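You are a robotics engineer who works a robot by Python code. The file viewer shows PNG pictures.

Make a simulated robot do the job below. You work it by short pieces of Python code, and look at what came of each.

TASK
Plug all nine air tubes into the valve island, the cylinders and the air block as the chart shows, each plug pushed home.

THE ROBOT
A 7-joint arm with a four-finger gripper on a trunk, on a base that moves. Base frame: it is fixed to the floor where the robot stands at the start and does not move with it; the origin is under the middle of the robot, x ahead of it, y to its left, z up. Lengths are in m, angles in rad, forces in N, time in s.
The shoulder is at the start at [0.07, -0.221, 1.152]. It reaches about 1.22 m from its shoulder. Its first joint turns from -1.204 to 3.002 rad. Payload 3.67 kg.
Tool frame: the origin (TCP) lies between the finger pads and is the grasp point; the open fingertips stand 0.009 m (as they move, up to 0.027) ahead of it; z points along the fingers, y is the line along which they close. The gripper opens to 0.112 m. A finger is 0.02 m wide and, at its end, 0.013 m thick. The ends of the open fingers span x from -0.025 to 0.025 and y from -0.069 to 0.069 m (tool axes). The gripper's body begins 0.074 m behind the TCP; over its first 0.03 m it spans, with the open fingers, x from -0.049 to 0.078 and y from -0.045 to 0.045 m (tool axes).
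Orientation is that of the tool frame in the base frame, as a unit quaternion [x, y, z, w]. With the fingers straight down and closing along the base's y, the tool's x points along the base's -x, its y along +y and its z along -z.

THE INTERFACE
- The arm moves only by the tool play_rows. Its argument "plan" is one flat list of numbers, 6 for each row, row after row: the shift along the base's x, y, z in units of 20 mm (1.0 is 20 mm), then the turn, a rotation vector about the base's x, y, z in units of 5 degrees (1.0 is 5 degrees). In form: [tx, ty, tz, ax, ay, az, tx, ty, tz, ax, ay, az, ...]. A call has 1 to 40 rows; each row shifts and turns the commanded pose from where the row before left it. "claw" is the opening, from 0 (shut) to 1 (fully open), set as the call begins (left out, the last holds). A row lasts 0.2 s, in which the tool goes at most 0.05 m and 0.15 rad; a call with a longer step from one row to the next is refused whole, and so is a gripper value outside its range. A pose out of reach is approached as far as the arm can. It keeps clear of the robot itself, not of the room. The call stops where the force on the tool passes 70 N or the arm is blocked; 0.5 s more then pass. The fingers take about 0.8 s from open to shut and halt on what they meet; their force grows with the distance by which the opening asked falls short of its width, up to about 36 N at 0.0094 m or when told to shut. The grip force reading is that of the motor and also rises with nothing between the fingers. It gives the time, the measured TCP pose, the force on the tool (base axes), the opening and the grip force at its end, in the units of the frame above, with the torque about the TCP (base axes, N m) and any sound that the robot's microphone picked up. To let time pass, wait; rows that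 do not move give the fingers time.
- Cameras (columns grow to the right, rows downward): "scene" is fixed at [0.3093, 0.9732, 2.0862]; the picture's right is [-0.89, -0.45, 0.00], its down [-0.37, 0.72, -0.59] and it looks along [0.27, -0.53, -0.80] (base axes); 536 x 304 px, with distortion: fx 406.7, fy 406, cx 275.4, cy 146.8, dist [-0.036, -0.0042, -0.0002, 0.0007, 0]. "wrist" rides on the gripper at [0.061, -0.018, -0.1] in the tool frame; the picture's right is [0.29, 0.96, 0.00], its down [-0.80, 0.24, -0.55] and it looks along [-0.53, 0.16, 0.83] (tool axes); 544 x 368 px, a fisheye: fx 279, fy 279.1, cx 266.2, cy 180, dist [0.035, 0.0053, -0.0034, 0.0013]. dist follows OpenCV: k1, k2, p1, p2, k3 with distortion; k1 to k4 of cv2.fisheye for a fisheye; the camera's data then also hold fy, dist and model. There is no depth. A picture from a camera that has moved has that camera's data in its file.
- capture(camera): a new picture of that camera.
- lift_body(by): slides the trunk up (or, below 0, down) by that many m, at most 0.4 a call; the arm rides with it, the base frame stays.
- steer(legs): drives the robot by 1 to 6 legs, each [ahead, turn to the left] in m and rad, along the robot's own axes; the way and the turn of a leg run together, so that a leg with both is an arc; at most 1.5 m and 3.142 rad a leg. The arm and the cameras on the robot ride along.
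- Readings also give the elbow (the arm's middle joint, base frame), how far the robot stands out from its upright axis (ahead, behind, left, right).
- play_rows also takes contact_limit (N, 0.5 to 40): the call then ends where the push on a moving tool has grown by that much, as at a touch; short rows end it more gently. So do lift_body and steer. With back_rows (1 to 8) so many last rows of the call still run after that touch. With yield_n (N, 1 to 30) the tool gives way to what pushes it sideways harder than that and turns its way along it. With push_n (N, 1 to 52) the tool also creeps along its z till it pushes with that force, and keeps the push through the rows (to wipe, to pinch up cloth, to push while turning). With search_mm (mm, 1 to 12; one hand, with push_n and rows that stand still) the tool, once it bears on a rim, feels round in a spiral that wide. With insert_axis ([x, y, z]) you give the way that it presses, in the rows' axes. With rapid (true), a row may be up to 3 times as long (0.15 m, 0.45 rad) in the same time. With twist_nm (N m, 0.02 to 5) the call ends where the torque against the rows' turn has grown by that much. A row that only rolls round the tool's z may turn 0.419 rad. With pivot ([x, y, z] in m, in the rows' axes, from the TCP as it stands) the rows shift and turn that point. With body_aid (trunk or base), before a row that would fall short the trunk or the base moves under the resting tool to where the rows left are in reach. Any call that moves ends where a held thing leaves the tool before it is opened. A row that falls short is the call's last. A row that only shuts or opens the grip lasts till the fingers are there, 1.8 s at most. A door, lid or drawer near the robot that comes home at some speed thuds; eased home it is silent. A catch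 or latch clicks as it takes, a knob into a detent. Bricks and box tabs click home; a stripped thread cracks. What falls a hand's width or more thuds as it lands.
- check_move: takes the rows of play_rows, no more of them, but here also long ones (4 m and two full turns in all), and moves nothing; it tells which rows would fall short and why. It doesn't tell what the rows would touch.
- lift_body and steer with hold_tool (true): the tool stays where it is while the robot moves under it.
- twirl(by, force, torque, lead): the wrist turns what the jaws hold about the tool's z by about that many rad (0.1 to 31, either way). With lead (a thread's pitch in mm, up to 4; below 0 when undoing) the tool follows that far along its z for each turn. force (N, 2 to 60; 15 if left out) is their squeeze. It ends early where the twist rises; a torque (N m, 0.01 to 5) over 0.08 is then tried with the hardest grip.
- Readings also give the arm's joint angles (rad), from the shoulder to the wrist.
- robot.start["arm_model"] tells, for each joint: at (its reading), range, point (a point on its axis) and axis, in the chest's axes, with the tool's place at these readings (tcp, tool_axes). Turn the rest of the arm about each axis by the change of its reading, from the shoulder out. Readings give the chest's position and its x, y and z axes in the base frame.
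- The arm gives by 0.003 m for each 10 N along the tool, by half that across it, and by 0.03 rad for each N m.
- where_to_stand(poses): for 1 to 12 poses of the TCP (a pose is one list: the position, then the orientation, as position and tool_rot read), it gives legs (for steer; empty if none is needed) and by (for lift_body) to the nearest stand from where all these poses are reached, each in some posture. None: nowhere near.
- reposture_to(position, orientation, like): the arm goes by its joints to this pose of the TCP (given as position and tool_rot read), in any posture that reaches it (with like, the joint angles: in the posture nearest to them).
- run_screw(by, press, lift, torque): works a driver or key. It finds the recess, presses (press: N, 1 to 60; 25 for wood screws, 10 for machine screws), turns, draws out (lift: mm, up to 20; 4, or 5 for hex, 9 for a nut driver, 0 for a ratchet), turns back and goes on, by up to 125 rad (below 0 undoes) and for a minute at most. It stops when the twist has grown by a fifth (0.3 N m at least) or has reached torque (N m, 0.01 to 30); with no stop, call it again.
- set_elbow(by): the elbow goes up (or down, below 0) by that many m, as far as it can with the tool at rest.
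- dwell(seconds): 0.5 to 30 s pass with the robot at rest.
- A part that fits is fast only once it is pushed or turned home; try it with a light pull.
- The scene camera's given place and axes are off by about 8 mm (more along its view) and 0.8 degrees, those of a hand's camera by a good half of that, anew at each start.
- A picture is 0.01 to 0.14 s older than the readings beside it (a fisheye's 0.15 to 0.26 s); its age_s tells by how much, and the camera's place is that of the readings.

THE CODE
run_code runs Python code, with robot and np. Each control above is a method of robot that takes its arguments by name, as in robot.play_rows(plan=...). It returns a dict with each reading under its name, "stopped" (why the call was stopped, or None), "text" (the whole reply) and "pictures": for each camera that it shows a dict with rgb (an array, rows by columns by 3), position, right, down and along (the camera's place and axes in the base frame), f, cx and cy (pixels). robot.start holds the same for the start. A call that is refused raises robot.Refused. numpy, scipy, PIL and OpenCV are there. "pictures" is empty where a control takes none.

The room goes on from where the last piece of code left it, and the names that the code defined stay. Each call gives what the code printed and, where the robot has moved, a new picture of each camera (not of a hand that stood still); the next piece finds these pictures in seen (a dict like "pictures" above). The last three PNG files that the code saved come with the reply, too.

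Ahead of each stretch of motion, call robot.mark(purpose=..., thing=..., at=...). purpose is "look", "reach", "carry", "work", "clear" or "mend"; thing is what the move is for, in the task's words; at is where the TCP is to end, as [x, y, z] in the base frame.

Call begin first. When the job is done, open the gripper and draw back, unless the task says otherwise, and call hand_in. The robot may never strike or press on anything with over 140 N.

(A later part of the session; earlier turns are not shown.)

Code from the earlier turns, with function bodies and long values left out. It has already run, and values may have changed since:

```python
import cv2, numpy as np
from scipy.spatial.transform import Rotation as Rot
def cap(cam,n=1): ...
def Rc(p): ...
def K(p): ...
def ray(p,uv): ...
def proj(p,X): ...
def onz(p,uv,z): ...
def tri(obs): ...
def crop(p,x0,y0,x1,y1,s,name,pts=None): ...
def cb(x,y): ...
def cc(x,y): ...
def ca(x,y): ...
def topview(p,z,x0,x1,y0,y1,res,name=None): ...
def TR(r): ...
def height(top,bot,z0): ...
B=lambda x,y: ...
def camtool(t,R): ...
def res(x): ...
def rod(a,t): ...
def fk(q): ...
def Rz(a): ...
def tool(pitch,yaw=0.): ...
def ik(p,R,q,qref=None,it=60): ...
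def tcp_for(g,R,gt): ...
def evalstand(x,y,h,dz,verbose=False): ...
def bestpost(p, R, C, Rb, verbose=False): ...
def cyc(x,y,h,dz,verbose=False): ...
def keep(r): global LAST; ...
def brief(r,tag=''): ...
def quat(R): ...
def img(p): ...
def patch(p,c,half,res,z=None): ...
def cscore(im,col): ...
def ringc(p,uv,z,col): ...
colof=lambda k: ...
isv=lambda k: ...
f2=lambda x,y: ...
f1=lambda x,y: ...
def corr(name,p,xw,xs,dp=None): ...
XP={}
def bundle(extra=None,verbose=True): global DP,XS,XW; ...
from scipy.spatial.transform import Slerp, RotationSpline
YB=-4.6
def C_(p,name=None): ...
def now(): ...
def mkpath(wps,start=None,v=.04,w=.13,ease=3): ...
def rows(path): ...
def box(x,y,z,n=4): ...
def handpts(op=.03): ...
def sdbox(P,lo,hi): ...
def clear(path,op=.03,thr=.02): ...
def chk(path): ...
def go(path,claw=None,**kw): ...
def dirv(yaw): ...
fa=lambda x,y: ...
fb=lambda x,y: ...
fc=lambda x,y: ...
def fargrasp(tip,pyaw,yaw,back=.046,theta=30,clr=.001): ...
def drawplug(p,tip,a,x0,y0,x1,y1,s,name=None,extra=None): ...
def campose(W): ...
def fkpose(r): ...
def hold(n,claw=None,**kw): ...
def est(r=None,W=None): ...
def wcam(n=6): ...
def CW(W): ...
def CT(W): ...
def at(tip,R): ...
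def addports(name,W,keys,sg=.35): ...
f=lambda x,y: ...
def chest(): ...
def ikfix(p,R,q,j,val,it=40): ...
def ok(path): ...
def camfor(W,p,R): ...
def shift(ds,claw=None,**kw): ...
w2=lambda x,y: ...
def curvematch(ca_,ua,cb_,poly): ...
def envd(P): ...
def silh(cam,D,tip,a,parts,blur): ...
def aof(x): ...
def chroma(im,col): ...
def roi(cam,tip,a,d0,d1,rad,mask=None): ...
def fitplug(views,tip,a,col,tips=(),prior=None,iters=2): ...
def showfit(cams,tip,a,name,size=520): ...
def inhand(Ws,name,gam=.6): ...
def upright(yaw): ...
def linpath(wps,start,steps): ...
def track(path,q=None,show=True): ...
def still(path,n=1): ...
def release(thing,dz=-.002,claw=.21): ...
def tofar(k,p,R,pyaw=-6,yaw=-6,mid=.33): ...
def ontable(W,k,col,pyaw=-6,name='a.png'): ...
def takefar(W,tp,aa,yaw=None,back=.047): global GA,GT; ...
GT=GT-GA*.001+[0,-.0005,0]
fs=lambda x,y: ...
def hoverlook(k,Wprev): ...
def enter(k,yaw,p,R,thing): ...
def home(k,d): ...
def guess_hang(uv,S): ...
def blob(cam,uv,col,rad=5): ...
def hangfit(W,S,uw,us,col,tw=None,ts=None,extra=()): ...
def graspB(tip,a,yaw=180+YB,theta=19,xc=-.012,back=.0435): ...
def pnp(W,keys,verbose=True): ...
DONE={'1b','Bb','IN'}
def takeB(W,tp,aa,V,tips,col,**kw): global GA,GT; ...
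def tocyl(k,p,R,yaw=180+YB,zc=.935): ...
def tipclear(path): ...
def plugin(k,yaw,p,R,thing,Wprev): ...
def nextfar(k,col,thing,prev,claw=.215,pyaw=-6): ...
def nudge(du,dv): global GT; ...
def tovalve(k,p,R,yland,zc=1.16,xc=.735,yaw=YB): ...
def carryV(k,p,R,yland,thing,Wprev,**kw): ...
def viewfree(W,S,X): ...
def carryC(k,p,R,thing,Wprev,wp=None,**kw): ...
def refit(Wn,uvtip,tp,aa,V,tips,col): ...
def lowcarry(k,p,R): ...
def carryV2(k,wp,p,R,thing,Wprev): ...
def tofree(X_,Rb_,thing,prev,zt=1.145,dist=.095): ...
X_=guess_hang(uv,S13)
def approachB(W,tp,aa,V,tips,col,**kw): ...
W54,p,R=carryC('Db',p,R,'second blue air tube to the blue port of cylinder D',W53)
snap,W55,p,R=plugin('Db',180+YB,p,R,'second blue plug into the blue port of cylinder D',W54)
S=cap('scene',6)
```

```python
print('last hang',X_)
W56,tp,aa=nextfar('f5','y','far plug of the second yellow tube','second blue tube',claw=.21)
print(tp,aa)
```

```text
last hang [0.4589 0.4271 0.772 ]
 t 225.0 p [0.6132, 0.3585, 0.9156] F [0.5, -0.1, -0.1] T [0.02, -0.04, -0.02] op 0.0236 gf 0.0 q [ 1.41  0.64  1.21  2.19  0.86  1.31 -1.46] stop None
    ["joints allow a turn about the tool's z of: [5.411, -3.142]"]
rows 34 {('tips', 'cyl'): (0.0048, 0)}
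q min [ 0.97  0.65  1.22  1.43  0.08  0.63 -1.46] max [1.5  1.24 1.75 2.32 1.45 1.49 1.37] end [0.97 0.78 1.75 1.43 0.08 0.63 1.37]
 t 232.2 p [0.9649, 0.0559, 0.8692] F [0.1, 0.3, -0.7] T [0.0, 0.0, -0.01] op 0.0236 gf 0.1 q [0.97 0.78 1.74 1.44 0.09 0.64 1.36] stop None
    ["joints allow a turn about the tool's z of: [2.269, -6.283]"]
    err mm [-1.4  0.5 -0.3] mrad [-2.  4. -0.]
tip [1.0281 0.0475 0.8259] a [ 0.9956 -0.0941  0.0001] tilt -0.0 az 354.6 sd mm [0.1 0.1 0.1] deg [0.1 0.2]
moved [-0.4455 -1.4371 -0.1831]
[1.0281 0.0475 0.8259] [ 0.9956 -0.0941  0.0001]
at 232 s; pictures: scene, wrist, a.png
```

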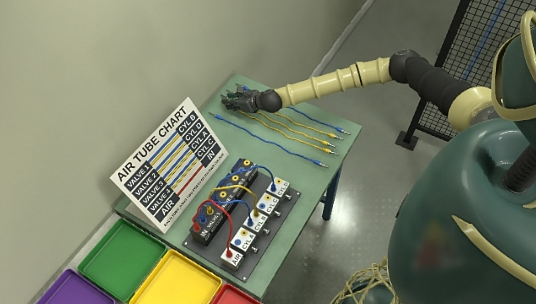

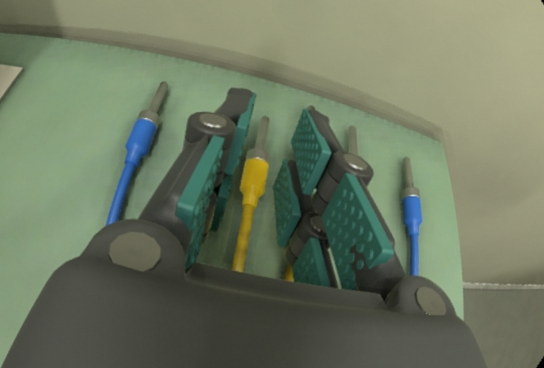

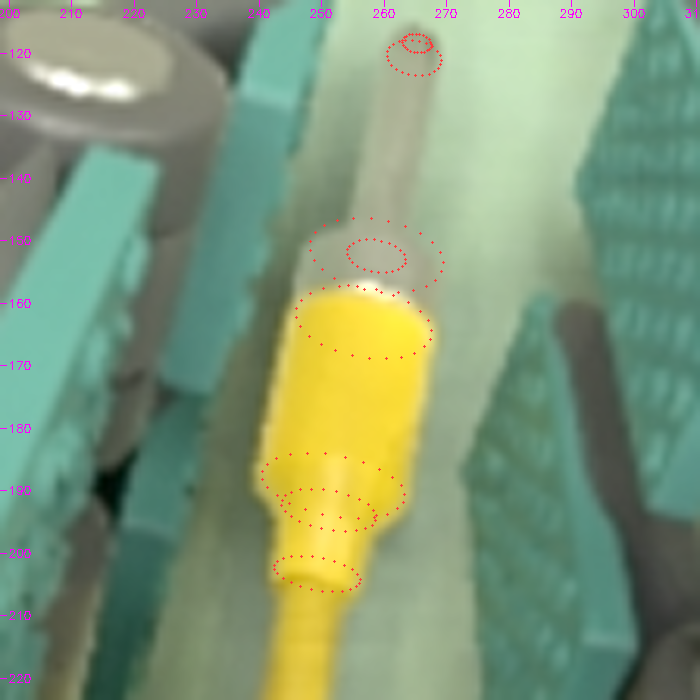

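```python
W57,p,R=takefar(W56,tp,aa,back=.048); nudge(.5,-1.5)
def highcarry(k,p,R,yland,xc=.605,zc=1.16):
    t0=p+R@GT; y0=t0[1]; P=XP[k]; Ri=upright(YB)
    return [at(t0+[-.008,0,.04],tool(31,-8)),at((.955,y0,.98),tool(40,-16)),at((.82,y0+.005,1.11),tool(70,-16)),at((.69,y0+(yland-y0)*.15,zc),tool(92,-12)),
            at((xc+.01,y0+(yland-y0)*.62,zc),tool(100,-8)),at((xc,yland-.015,zc-.015),tool(102,-5)),at((xc+.05,yland,1.075),tool(106,-5)),
            at((P[0]-.005,(P[1]+yland*2)/3,1.02),tool(116,-4)),at((P[0]+.008,P[1]-.012,.965),Ri),at(P+[0,0,.02],Ri)]
wp=highcarry('2y',p,R,.325)
path=still(mkpath(wp,start=(p,R),v=.034,w=.125,ease=4)); clear(path,op=.014,thr=.015); tipclear(path); Q=track(path); print(ok(path))
inhand([W56,W57],'a.png')
```

```text
t 233.2 p [0.9704, 0.0535, 0.8563] F [-0.2, 0.7, 0.3] T [0.03, -0.01, 0.0] op 0.0236 gf 0.0 q [0.96 0.77 1.74 1.4  0.08 0.61 1.37] stop None
    ["joints allow a turn about the tool's z of: [2.269, -6.283]"]
    err mm [0.6 0.5 1. ] mrad [-0.  3. -1.]
 t 233.9 p [0.9705, 0.053, 0.8559] F [0.0, -0.4, 1.2] T [0.01, -0.04, 0.0] op 0.0135 gf 36.2 q [0.96 0.77 1.75 1.4  0.06 0.6  1.38] stop None
    ['mean force: [-0.11, -0.23, 0.81]', "joints allow a turn about the tool's z of: [2.269, -6.283]"]
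GT [ 0.0044 -0.      0.0652] GA [ 0.4969 -0.0017  0.8678]
GT [0.0053 0.     0.0655]
rows 37 {('tips', 'table'): (-0.0, 0)}
tip clearance {'table': 0.007, 'valve': 0.02}
q min [0.97 0.22 1.66 1.22 0.08 0.62 0.96] max [1.49 1.02 1.87 2.07 1.82 1.87 1.37] end [1.29 0.22 1.66 1.22 1.73 1.81 0.98]
True
at 234 s; pictures: scene, wrist, a.png
```

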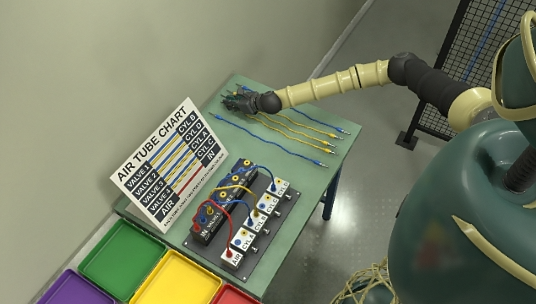

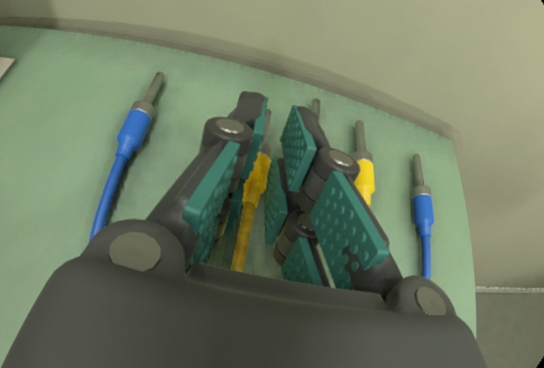

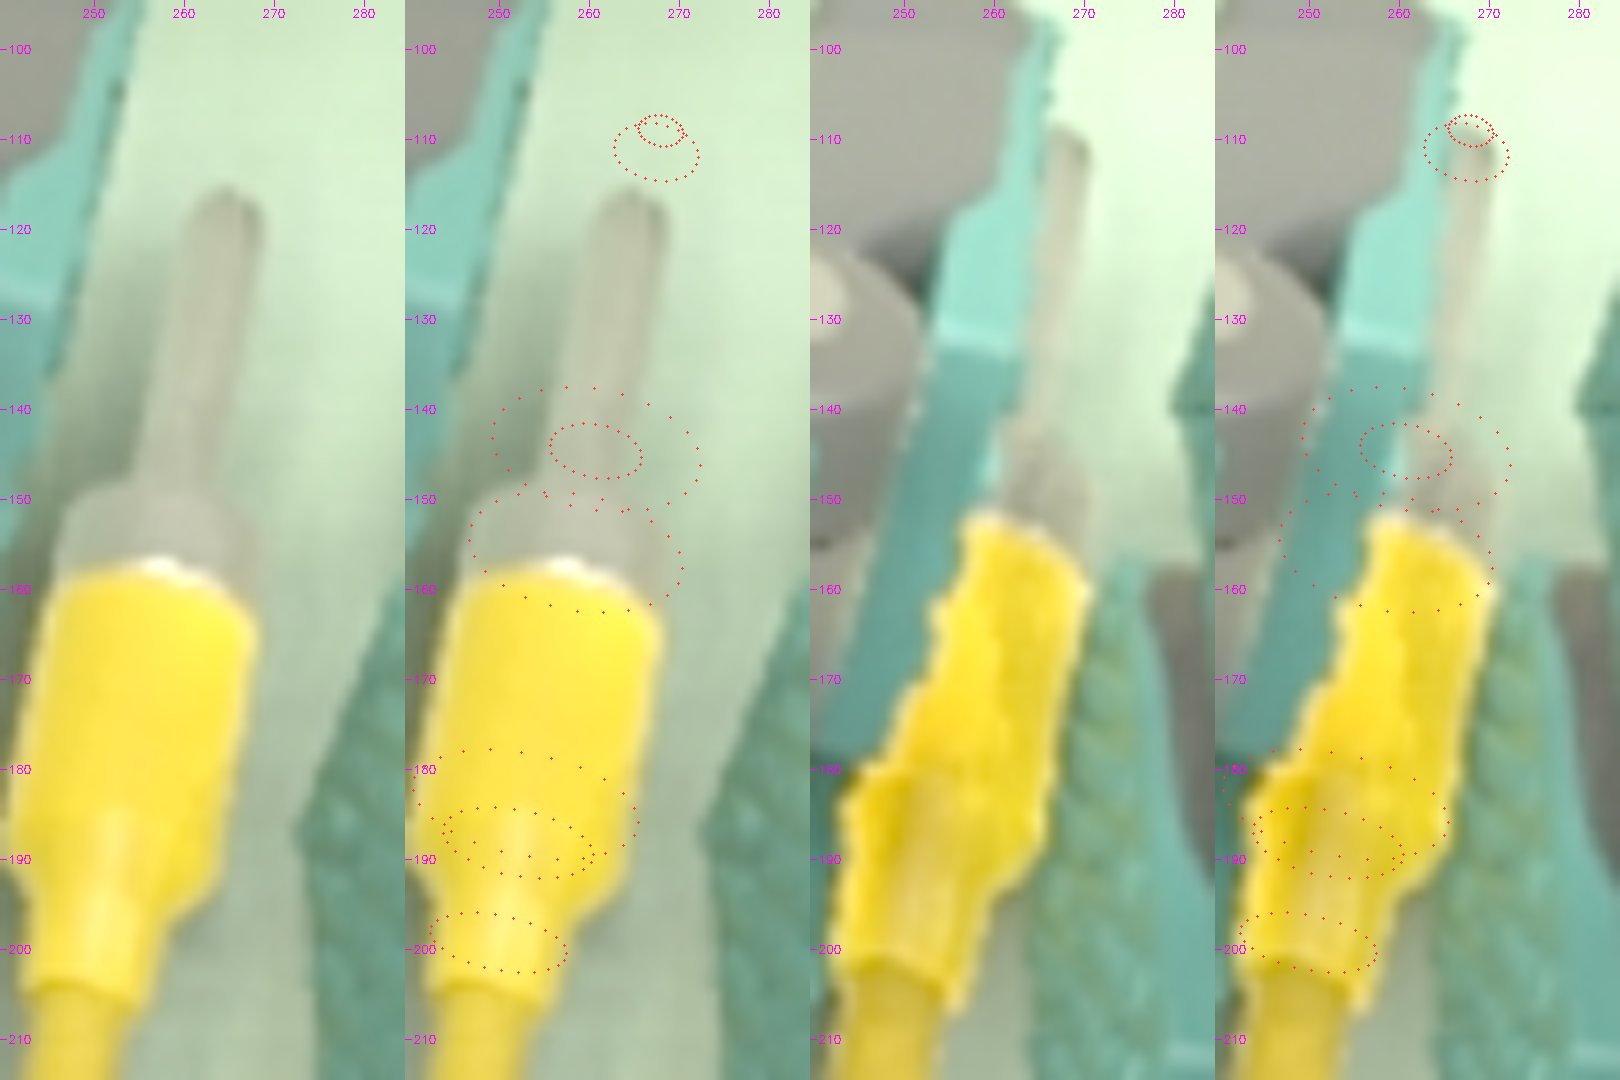

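```python
def carryP(k,path,thing,Wprev):
    Q=track(path,show=False); assert len(Q)<=40 and Q[:,5].min()>.2 and ok(path)
    robot.mark(purpose='carry',thing=thing,at=[float(v) for v in path[0][-1]])
    r=go(path); print('elbow',r['elbow'])
    return hoverlook(k,Wprev)
W58,p,R=carryP('2y',path,'second yellow tube to the yellow port of valve 2',W57)
```

```text
t 241.7 p [0.798, 0.4532, 0.9783] F [0.3, -0.1, 0.1] T [0.0, 0.0, 0.02] op 0.0135 gf 35.5 q [1.41 0.22 1.45 1.22 1.91 1.68 0.94] stop None
    ["joints allow a turn about the tool's z of: [2.094, -3.84]"]
    err mm [-0.6 -0.9  0.5] mrad [6. 0. 2.]
elbow [0.5818, 0.1038, 1.272]
pnp ['2y', '3b', '3y', '4b', '4y', 'Ab', 'Ay'] shift mm [-0.08 -0.54  0.93] mrad [-1.4  0.4  0.7] px [0.3 0.1 0.  0.2 0.  0.1 0.4]
tip [-0.3986 -0.7337 20.9062] [-0.0033  0.0043 -1.    ] tip px [[267.6151 110.5352]]
at 242 s; pictures: scene, wrist, a.png, b.png
```

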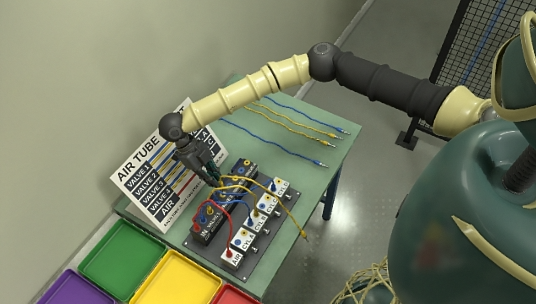

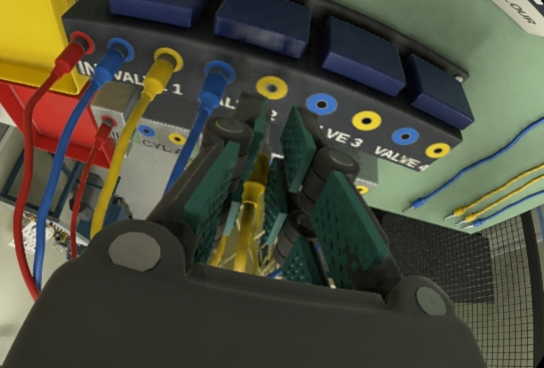

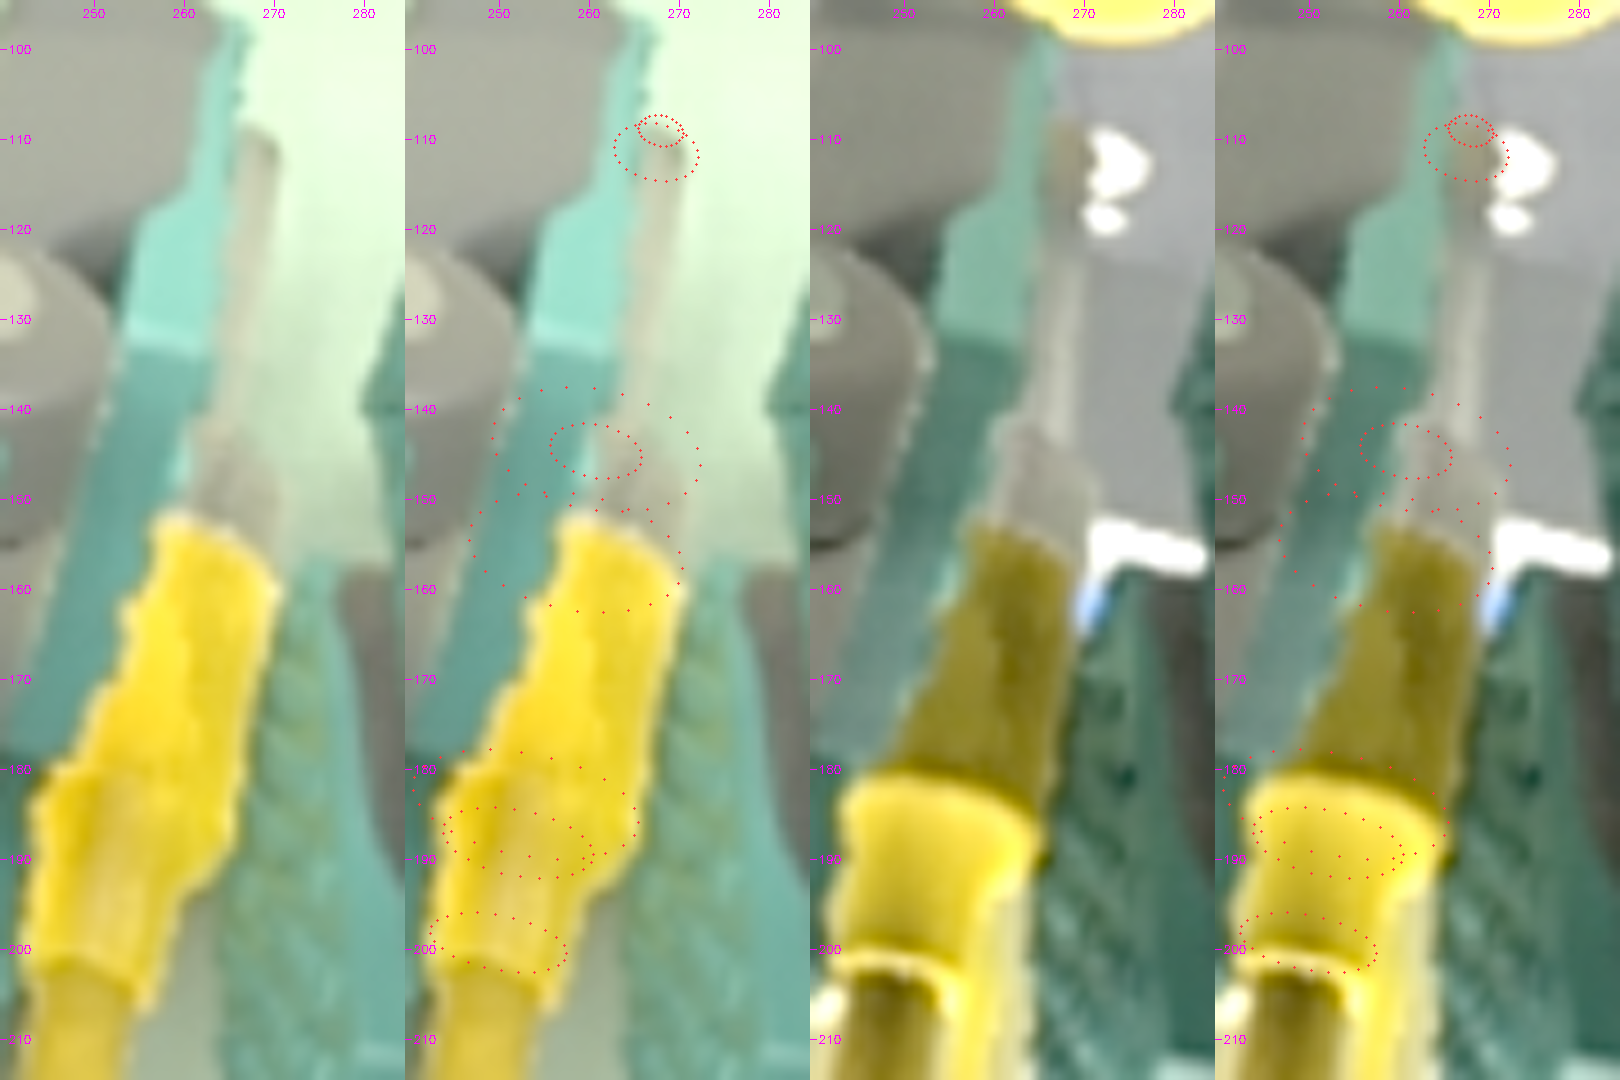

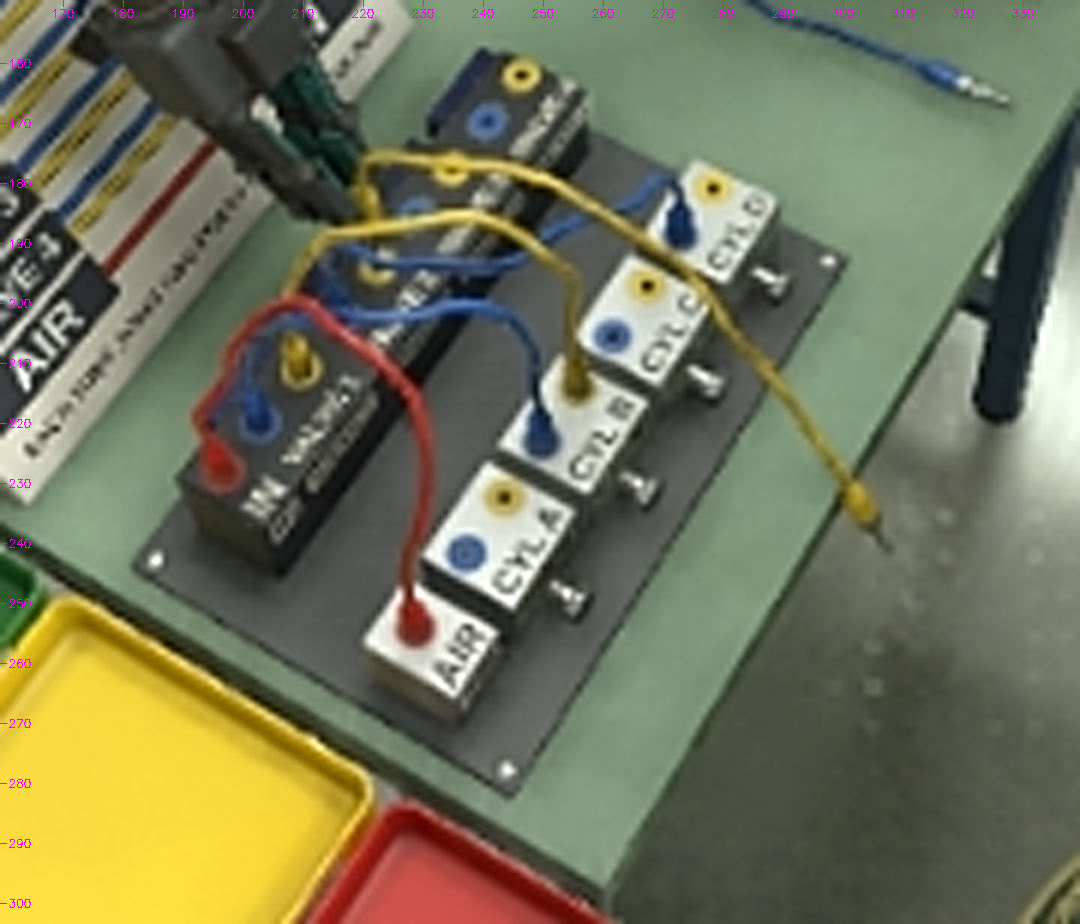

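```python
nudge(-.2,.7)
snap,W59,p,R=plugin('2y',YB,p,R,'second yellow plug into the yellow port of valve 2',W58)
S=cap('scene',6); crop(S,160,150,340,304,6,'b.png');
```

```text
GT [0.0049 0.0001 0.0653]
 t 243.6 p [0.7988, 0.454, 0.9474] F [-0.6, -1.5, 1.0] T [-0.12, 0.04, 0.09] op 0.0135 gf 36.0 q [1.38 0.2  1.44 1.18 1.87 1.66 0.92] stop None
    ["joints allow a turn about the tool's z of: [2.094, -3.84]"]
    err mm [-0.1 -0.1  0.9] mrad [-3.  4. -2.]
tip [-0.3673 -0.0237 -8.9318]
 t 245.6 p [0.7995, 0.4542, 0.9278] F [-5.0, -1.9, 15.7] T [-0.07, 0.54, 0.04] op 0.0135 gf 35.5 q [1.36 0.19 1.43 1.14 1.87 1.66 0.9 ] stop None
    ["joints allow a turn about the tool's z of: [2.094, -3.84]", 'heard: snap']
SNAP tip [ -0.1868   0.11   -28.5991] corner [36.7536 -2.7999 -5.6816]
 t 246.5 p [0.7982, 0.4543, 0.9287] F [-2.7, 0.4, -6.7] T [-0.04, -0.03, 0.0] op 0.0135 gf 35.9 q [1.36 0.2  1.43 1.17 1.86 1.64 0.91] stop None
    ['mean force: [-2.96, -1.5, -5.51]', "joints allow a turn about the tool's z of: [2.094, -3.84]"]
pulled: tip [ -0.2615  -0.0712 -28.7565]
at 247 s; pictures: scene, wrist, a.png, b.png
```

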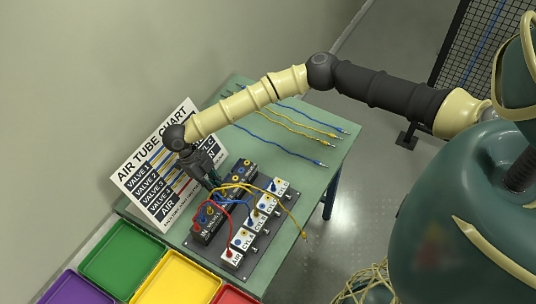

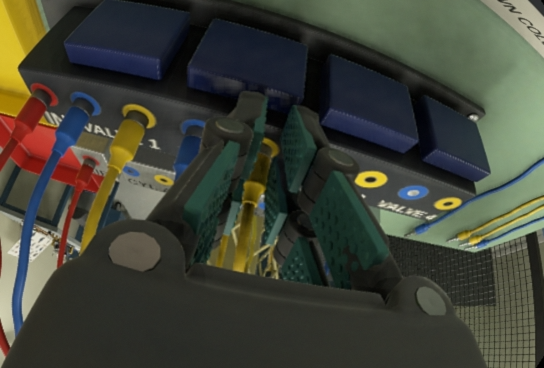

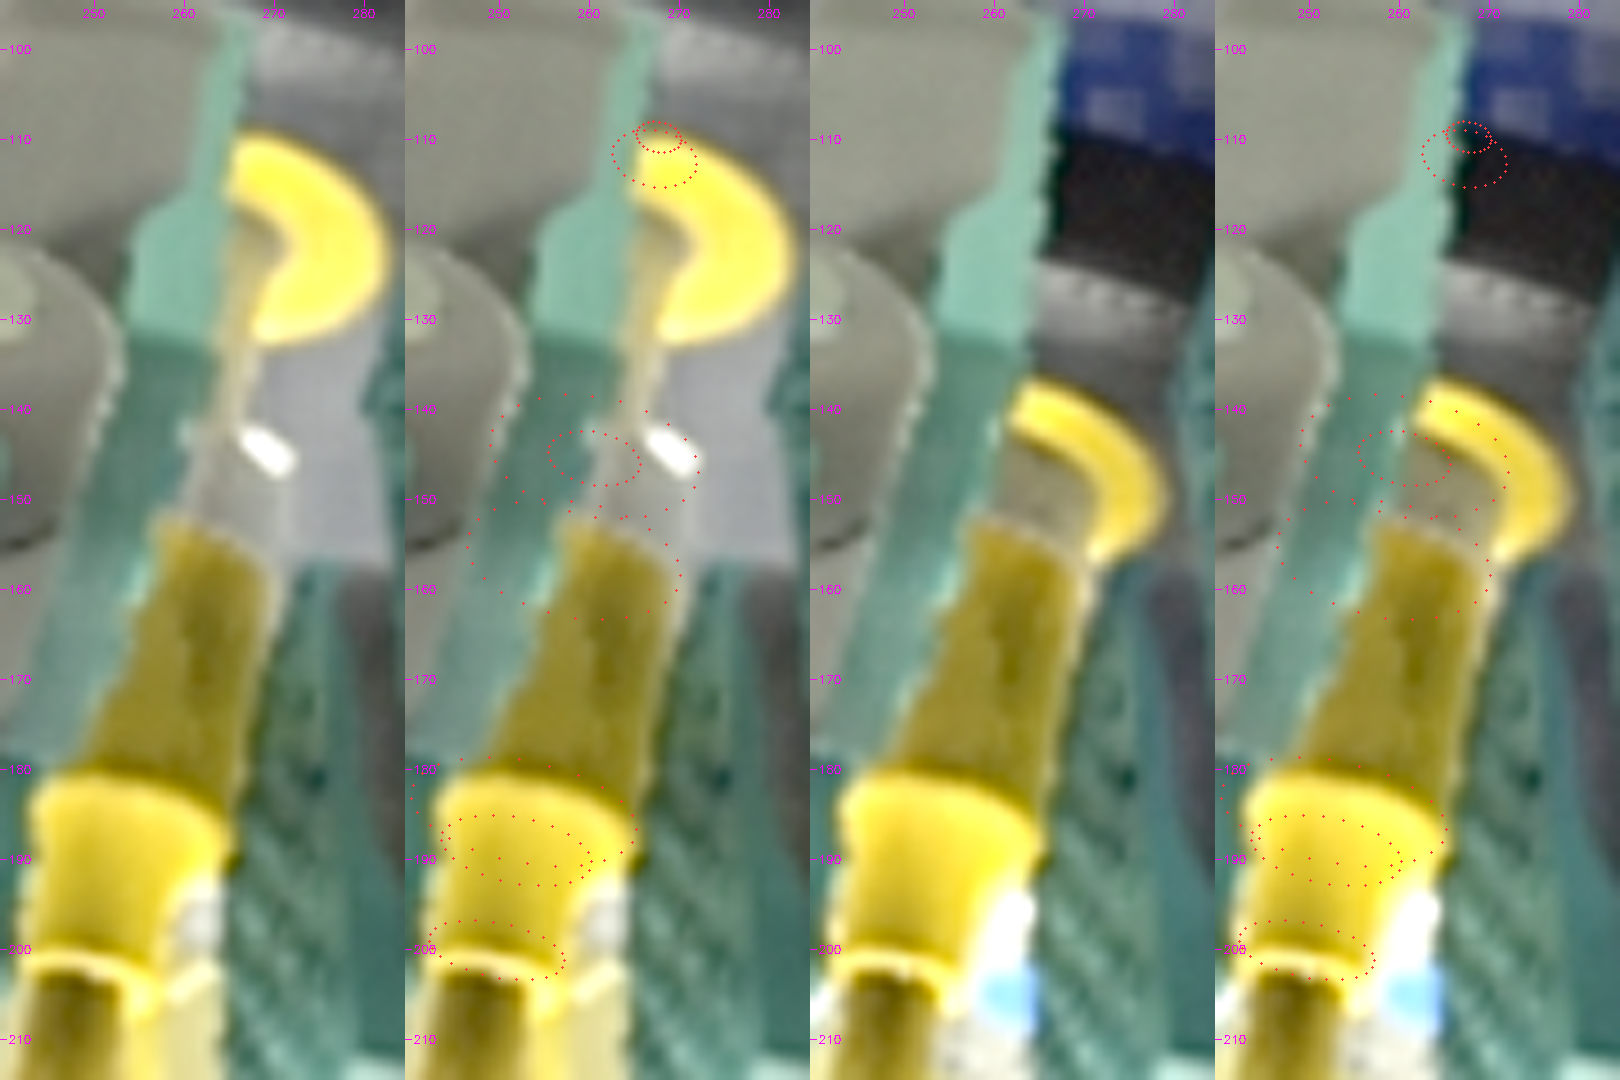

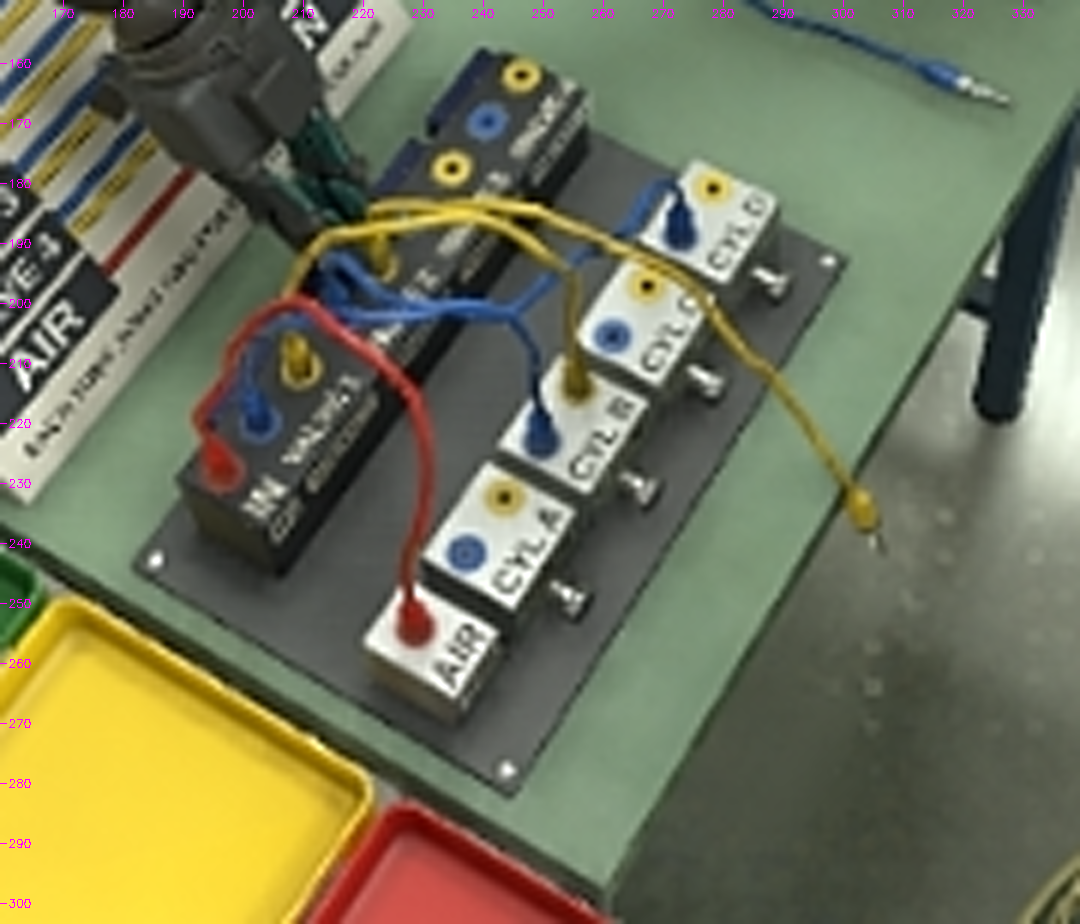

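```python
uv=blob(S,(303,234),'y',4); X_=guess_hang(uv,S); print(uv,X_)
W60,S60=tofree(X_+[0,-.002,0],tool(79,180),'free plug of the second yellow tube','second yellow plug in valve 2')
```

```text
[302.9758 233.9745] [0.4844 0.433  0.806 ]
 t 247.2 p [0.7992, 0.4551, 0.9302] F [-0.3, -0.1, -0.4] T [0.0, -0.02, 0.04] op 0.0223 gf 0.0 q [1.36 0.2  1.43 1.16 1.87 1.64 0.91] stop None
    ["joints allow a turn about the tool's z of: [2.094, -3.84]"]
rows 30 {('tips', 'valve'): (0.0054, 0), ('tips', 'sol'): (0.0064, 0)}
q min [ 1.34  0.17  1.34  1.09  1.39  1.41 -1.6 ] max [1.61 0.55 1.57 2.25 1.89 1.77 0.9 ] end [ 1.34  0.53  1.34  2.18  1.39  1.41 -1.6 ]
 t 253.5 p [0.4951, 0.4295, 0.9267] F [0.7, 1.0, -0.2] T [0.02, -0.02, -0.02] op 0.0223 gf 0.0 q [ 1.34  0.53  1.33  2.18  1.4   1.4  -1.6 ] stop None
    ["joints allow a turn about the tool's z of: [4.712, -1.396]"]
    err mm [-0.7 -1.5 -1.1] mrad [-2.  2.  4.]
[262 107] [303 233]
at 254 s; pictures: scene, wrist, a.png
```

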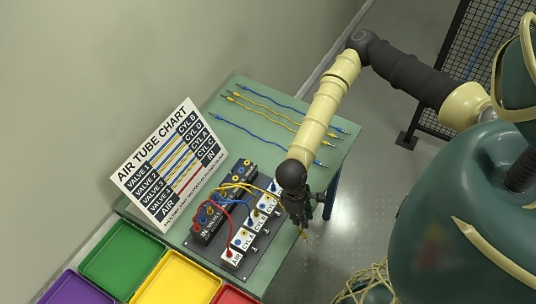

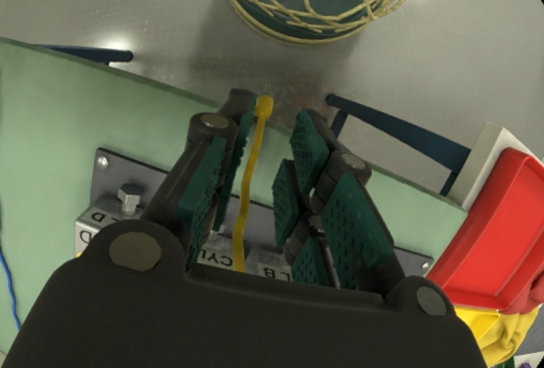

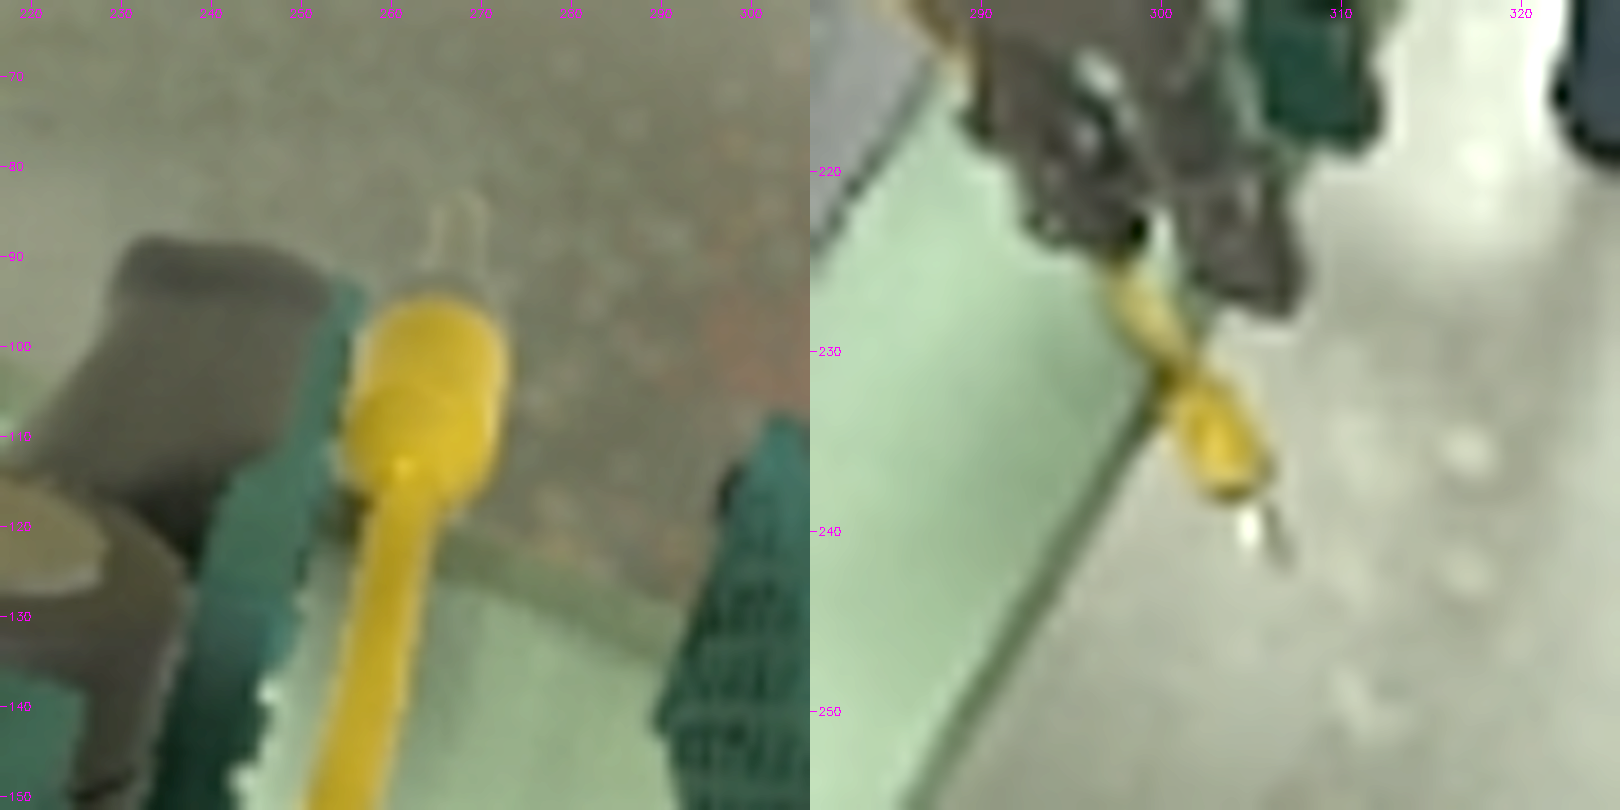

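```python
tp,aa,V,tips=hangfit(W60,S60,(264,104),(303,235),'y',(267.8,85.0),(306.3,242))
pg,Rg=graspB(tp,aa,back=.0445); print(pg,Rg[:,2]); clear(linpath([(pg,Rg)],(pg,Rg),[1]),op=.034,thr=.03)
```

```text
pnp: too few ports
mid [0.4844 0.4335 0.8023] [array([ 0.2007, -0.6493]), array([-0.1564, -0.046 ])]
tipL [0.4677 0.4336 0.7552] [array([-0.1435,  1.3328]), array([0.3816, 0.1337])] 0.049918562028266215
tip [0.466  0.4339 0.7597] a [-0.3979  0.027  -0.917 ] tilt 66.5 az 176.1 sd mm [0.2 0.1 0.8] deg [0.5 0.3]
[0.4739 0.4336 0.828 ] [-0.0786  0.0016 -0.9969]
rows 1 {('tips', 'table'): (0.0002, 0), ('links', 'table'): (0.0211, 0)}
at 254 s; pictures: a.png
```

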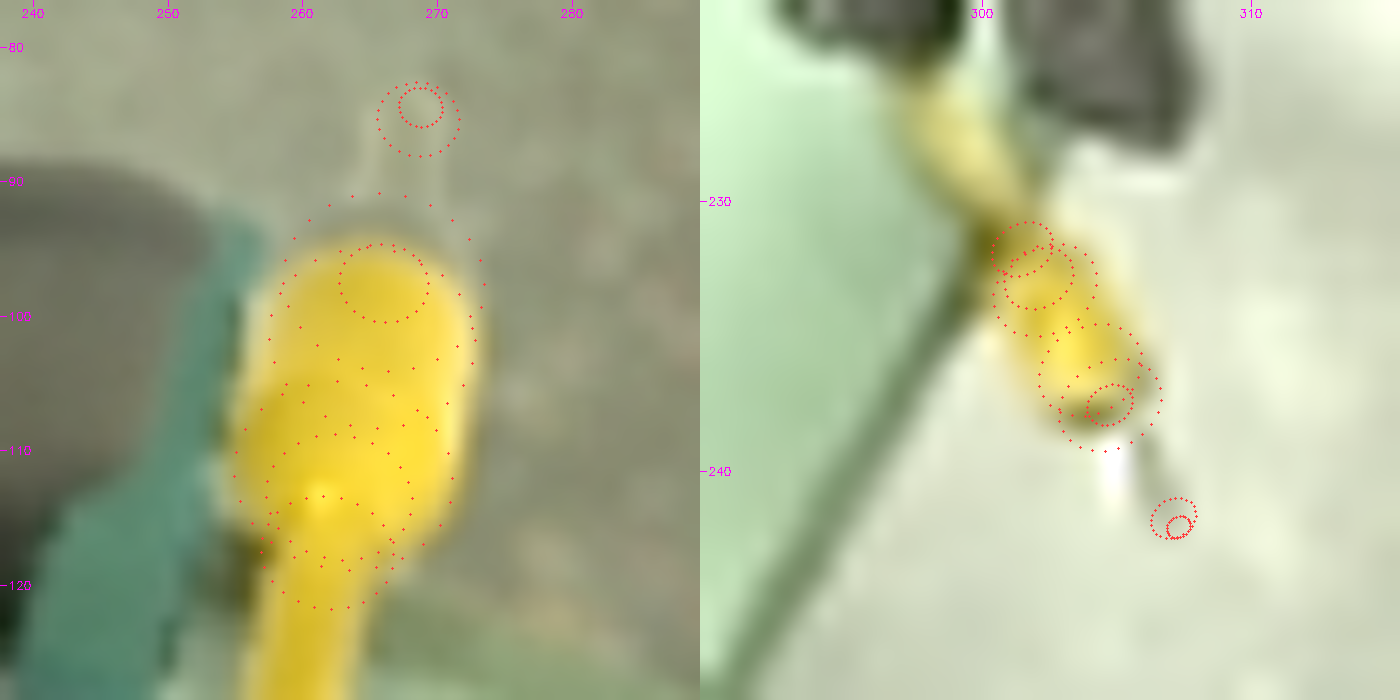

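```python
KW=dict(back=.0445,theta=16,xc=-.017)
pg,Rg=graspB(tp,aa,**KW); clear(linpath([(pg,Rg)],(pg,Rg),[1]),op=.034,thr=.03)
W61,tp2,aa2=approachB(W60,tp,aa,V,tips,'y',**KW)
```

```text
rows 1 {('tips', 'table'): (0.004, 1), ('links', 'table'): (0.0207, 0)}
rows 8 {('tips', 'table'): (0.0037, 7)}
 t 255.2 p [0.472, 0.4325, 0.8423] F [-0.9, -0.8, -0.4] T [0.01, -0.02, 0.01] op 0.0348 gf 0.1 q [ 1.24  0.51  1.24  2.16  1.18  1.34 -1.47] stop None
    ["joints allow a turn about the tool's z of: [4.887, -1.571]"]
    err mm [-0.5 -1.3  0.3] mrad [-4.  1.  3.]
tip [0.4666 0.4337 0.7562] a [-0.3901  0.03   -0.9203] tilt 67.0 az 175.6 sd mm [0.2 0.1 0.5] deg [0.4 0.2]
tip px [[263.3633 113.8186]]
at 255 s; pictures: scene, wrist, a.png
```

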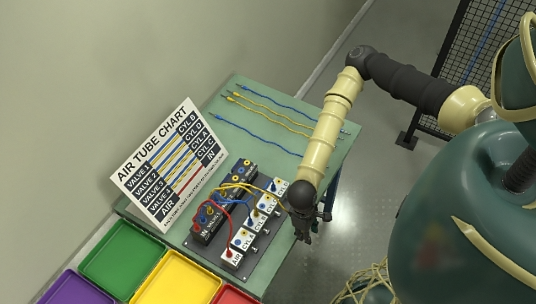

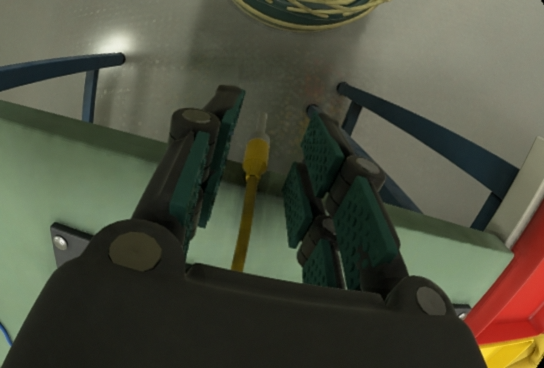

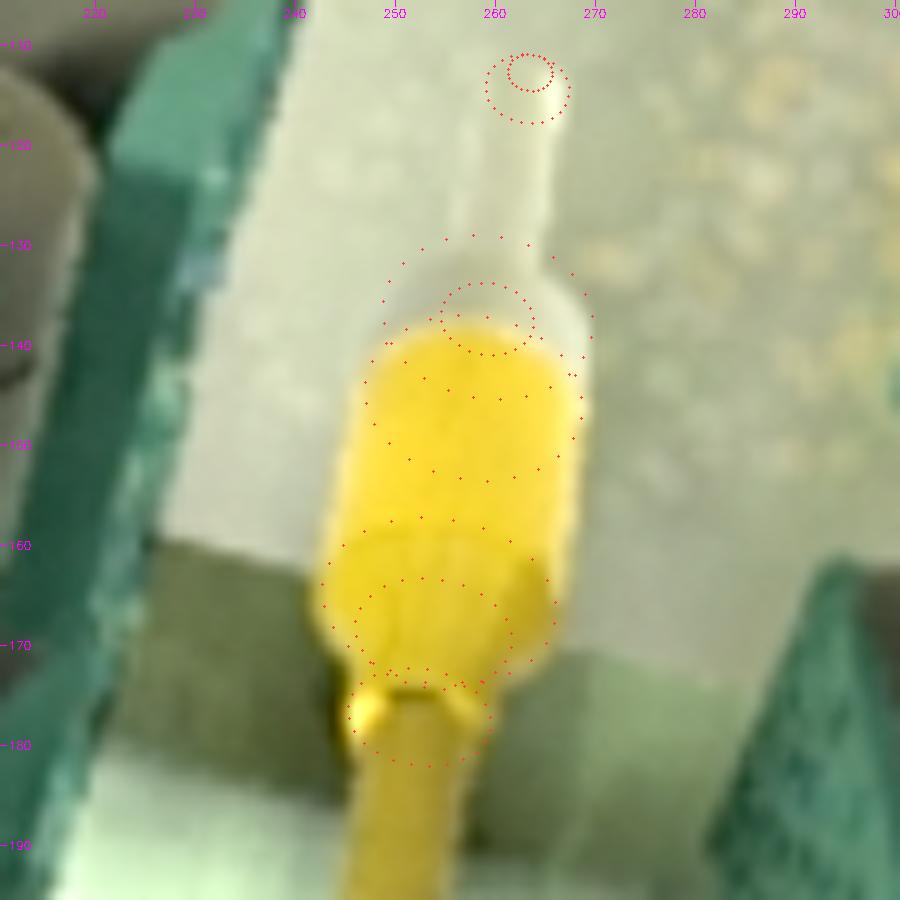

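```python
tp2,aa2=refit(W61,(262.7,114.3),tp2,aa2,V,tips,'y')
W62,p,R=takeB(W61,tp2,aa2,V,tips,'y',**KW)
```

```text
tip [0.467  0.4334 0.7562] a [-0.3811  0.0246 -0.9242] tilt 67.6 az 176.3 sd mm [0.2 0.1 0.5] deg [0.2 0.1]
rows 3 {('tips', 'table'): (0.003, 0)}
 t 256.2 p [0.4683, 0.4334, 0.8286] F [-0.5, -0.3, 0.1] T [-0.01, -0.05, 0.01] op 0.0348 gf 0.0 q [ 1.21  0.51  1.23  2.15  1.12  1.33 -1.46] stop None
    ["joints allow a turn about the tool's z of: [4.887, -1.745]"]
    err mm [-1.8 -0.2  0.7] mrad [ 5.  1. -4.]
 t 257.2 p [0.4682, 0.4335, 0.8285] F [0.0, 0.7, -0.3] T [0.02, 0.0, -0.01] op 0.0144 gf 35.8 q [ 1.21  0.51  1.23  2.15  1.12  1.33 -1.46] stop None
    ['mean force: [-0.17, -0.1, -0.27]', "joints allow a turn about the tool's z of: [4.887, -1.745]"]
tip [-0.0043 -0.0007  0.071 ] a [ 0.2755 -0.0046  0.9613] tilt -74.0 az 359.0 sd mm [0.1 0.1 0.2] deg [0.2 0.2]
before close [-0.0055 -0.0008  0.0698] [ 0.2775 -0.0062  0.9607] -> [-0.0043 -0.0007  0.071 ] [ 0.2755 -0.0046  0.9613]
at 257 s; pictures: scene, wrist, a.png
```

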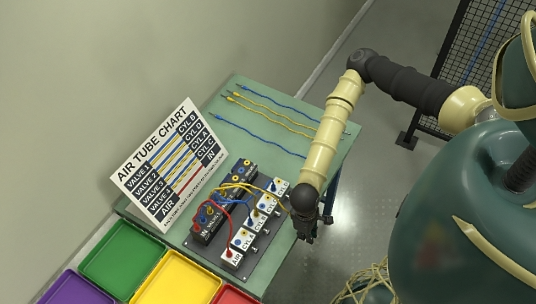

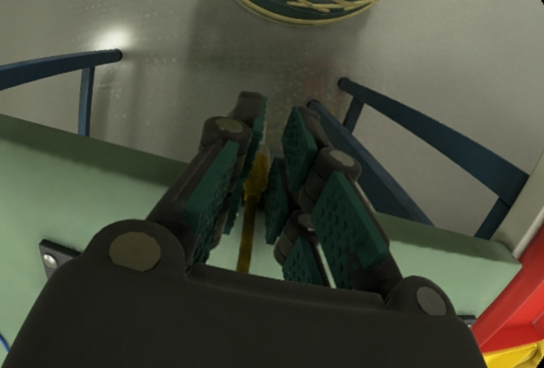

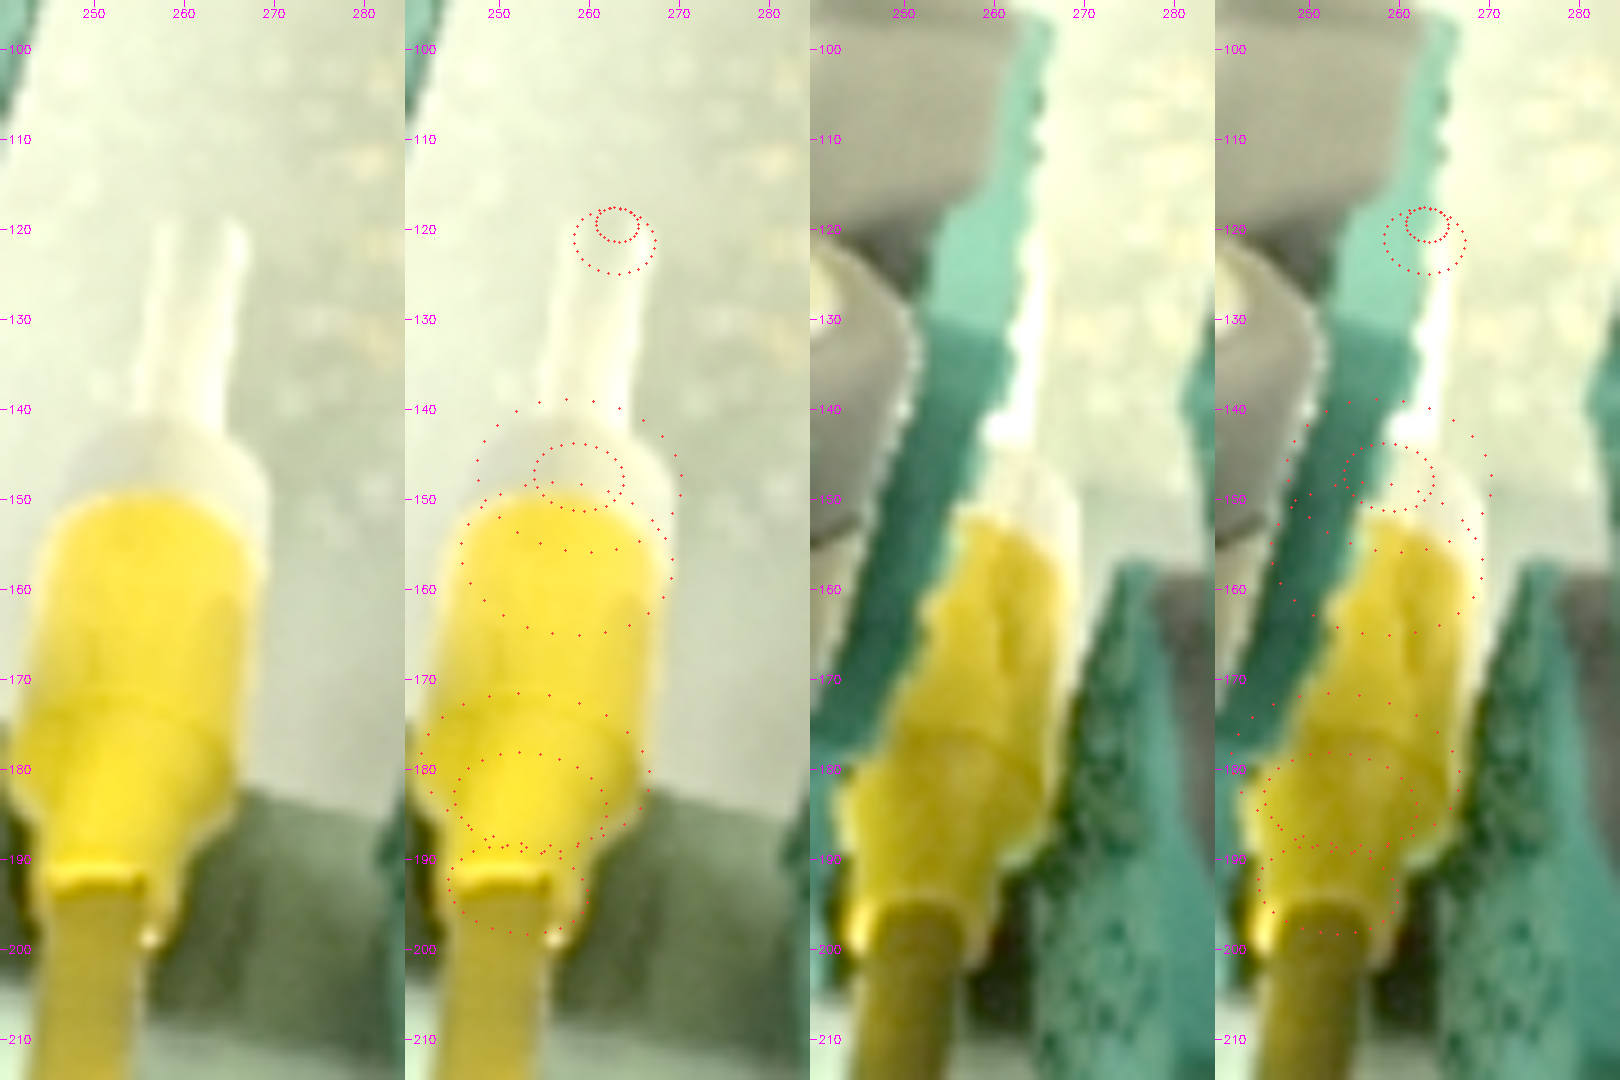

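```python
nudge(-.3,1.5)
k='Dy'; P=XP[k]; Ri=upright(180+YB); t0=p+R@GT; Rm=Slerp([0,1],Rot.from_matrix([R,Ri]))
wp=[at((t0[0]-.004,t0[1],.81),Rm(.15).as_matrix()),at((.495,.42,.90),Rm(.45).as_matrix()),at((.57,.375,.975),Rm(.85).as_matrix()),at(P+[-.012,.002,.075],Ri),at(P+[-.001,0,.04],Ri),at(P+[0,0,.02],Ri)]
W63,p,R=carryC(k,p,R,'second yellow tube to the yellow port of cylinder D',W62,wp=wp)
```

```text
GT [-0.0052 -0.0001  0.0706]
rows 16 {('tips', 'table'): (0.0049, 0)}
tip clearance {'table': 0.017, 'cyl': 0.02}
q min [ 1.22  0.51  1.24  2.17  0.97  1.34 -1.58] max [ 1.51  0.77  1.4   2.38  1.18  1.49 -1.34] end [ 1.42  0.75  1.31  2.26  0.97  1.35 -1.58]
 t 260.6 p [0.6043, 0.3219, 0.9646] F [-0.6, 0.4, -0.4] T [0.0, -0.05, -0.02] op 0.0144 gf 35.6 q [ 1.44  0.75  1.31  2.26  0.98  1.35 -1.58] stop None
    ["joints allow a turn about the tool's z of: [5.236, -3.316]"]
    err mm [-1.2  0.4 -0.2] mrad [-1.  6. -0.]
pnp ['Ab', 'Ay', 'Cb', 'Cy'] shift mm [0.95 0.14 0.82] mrad [ 1.1 -1.2 -0.9] px [0.1 0.1 0.2 0.1]
tip [ 0.7402 -0.0591 21.1578] [-0.0027 -0.0001 -1.    ] tip px [[262.6403 122.1795]]
at 261 s; pictures: scene, wrist, a.png, b.png
```

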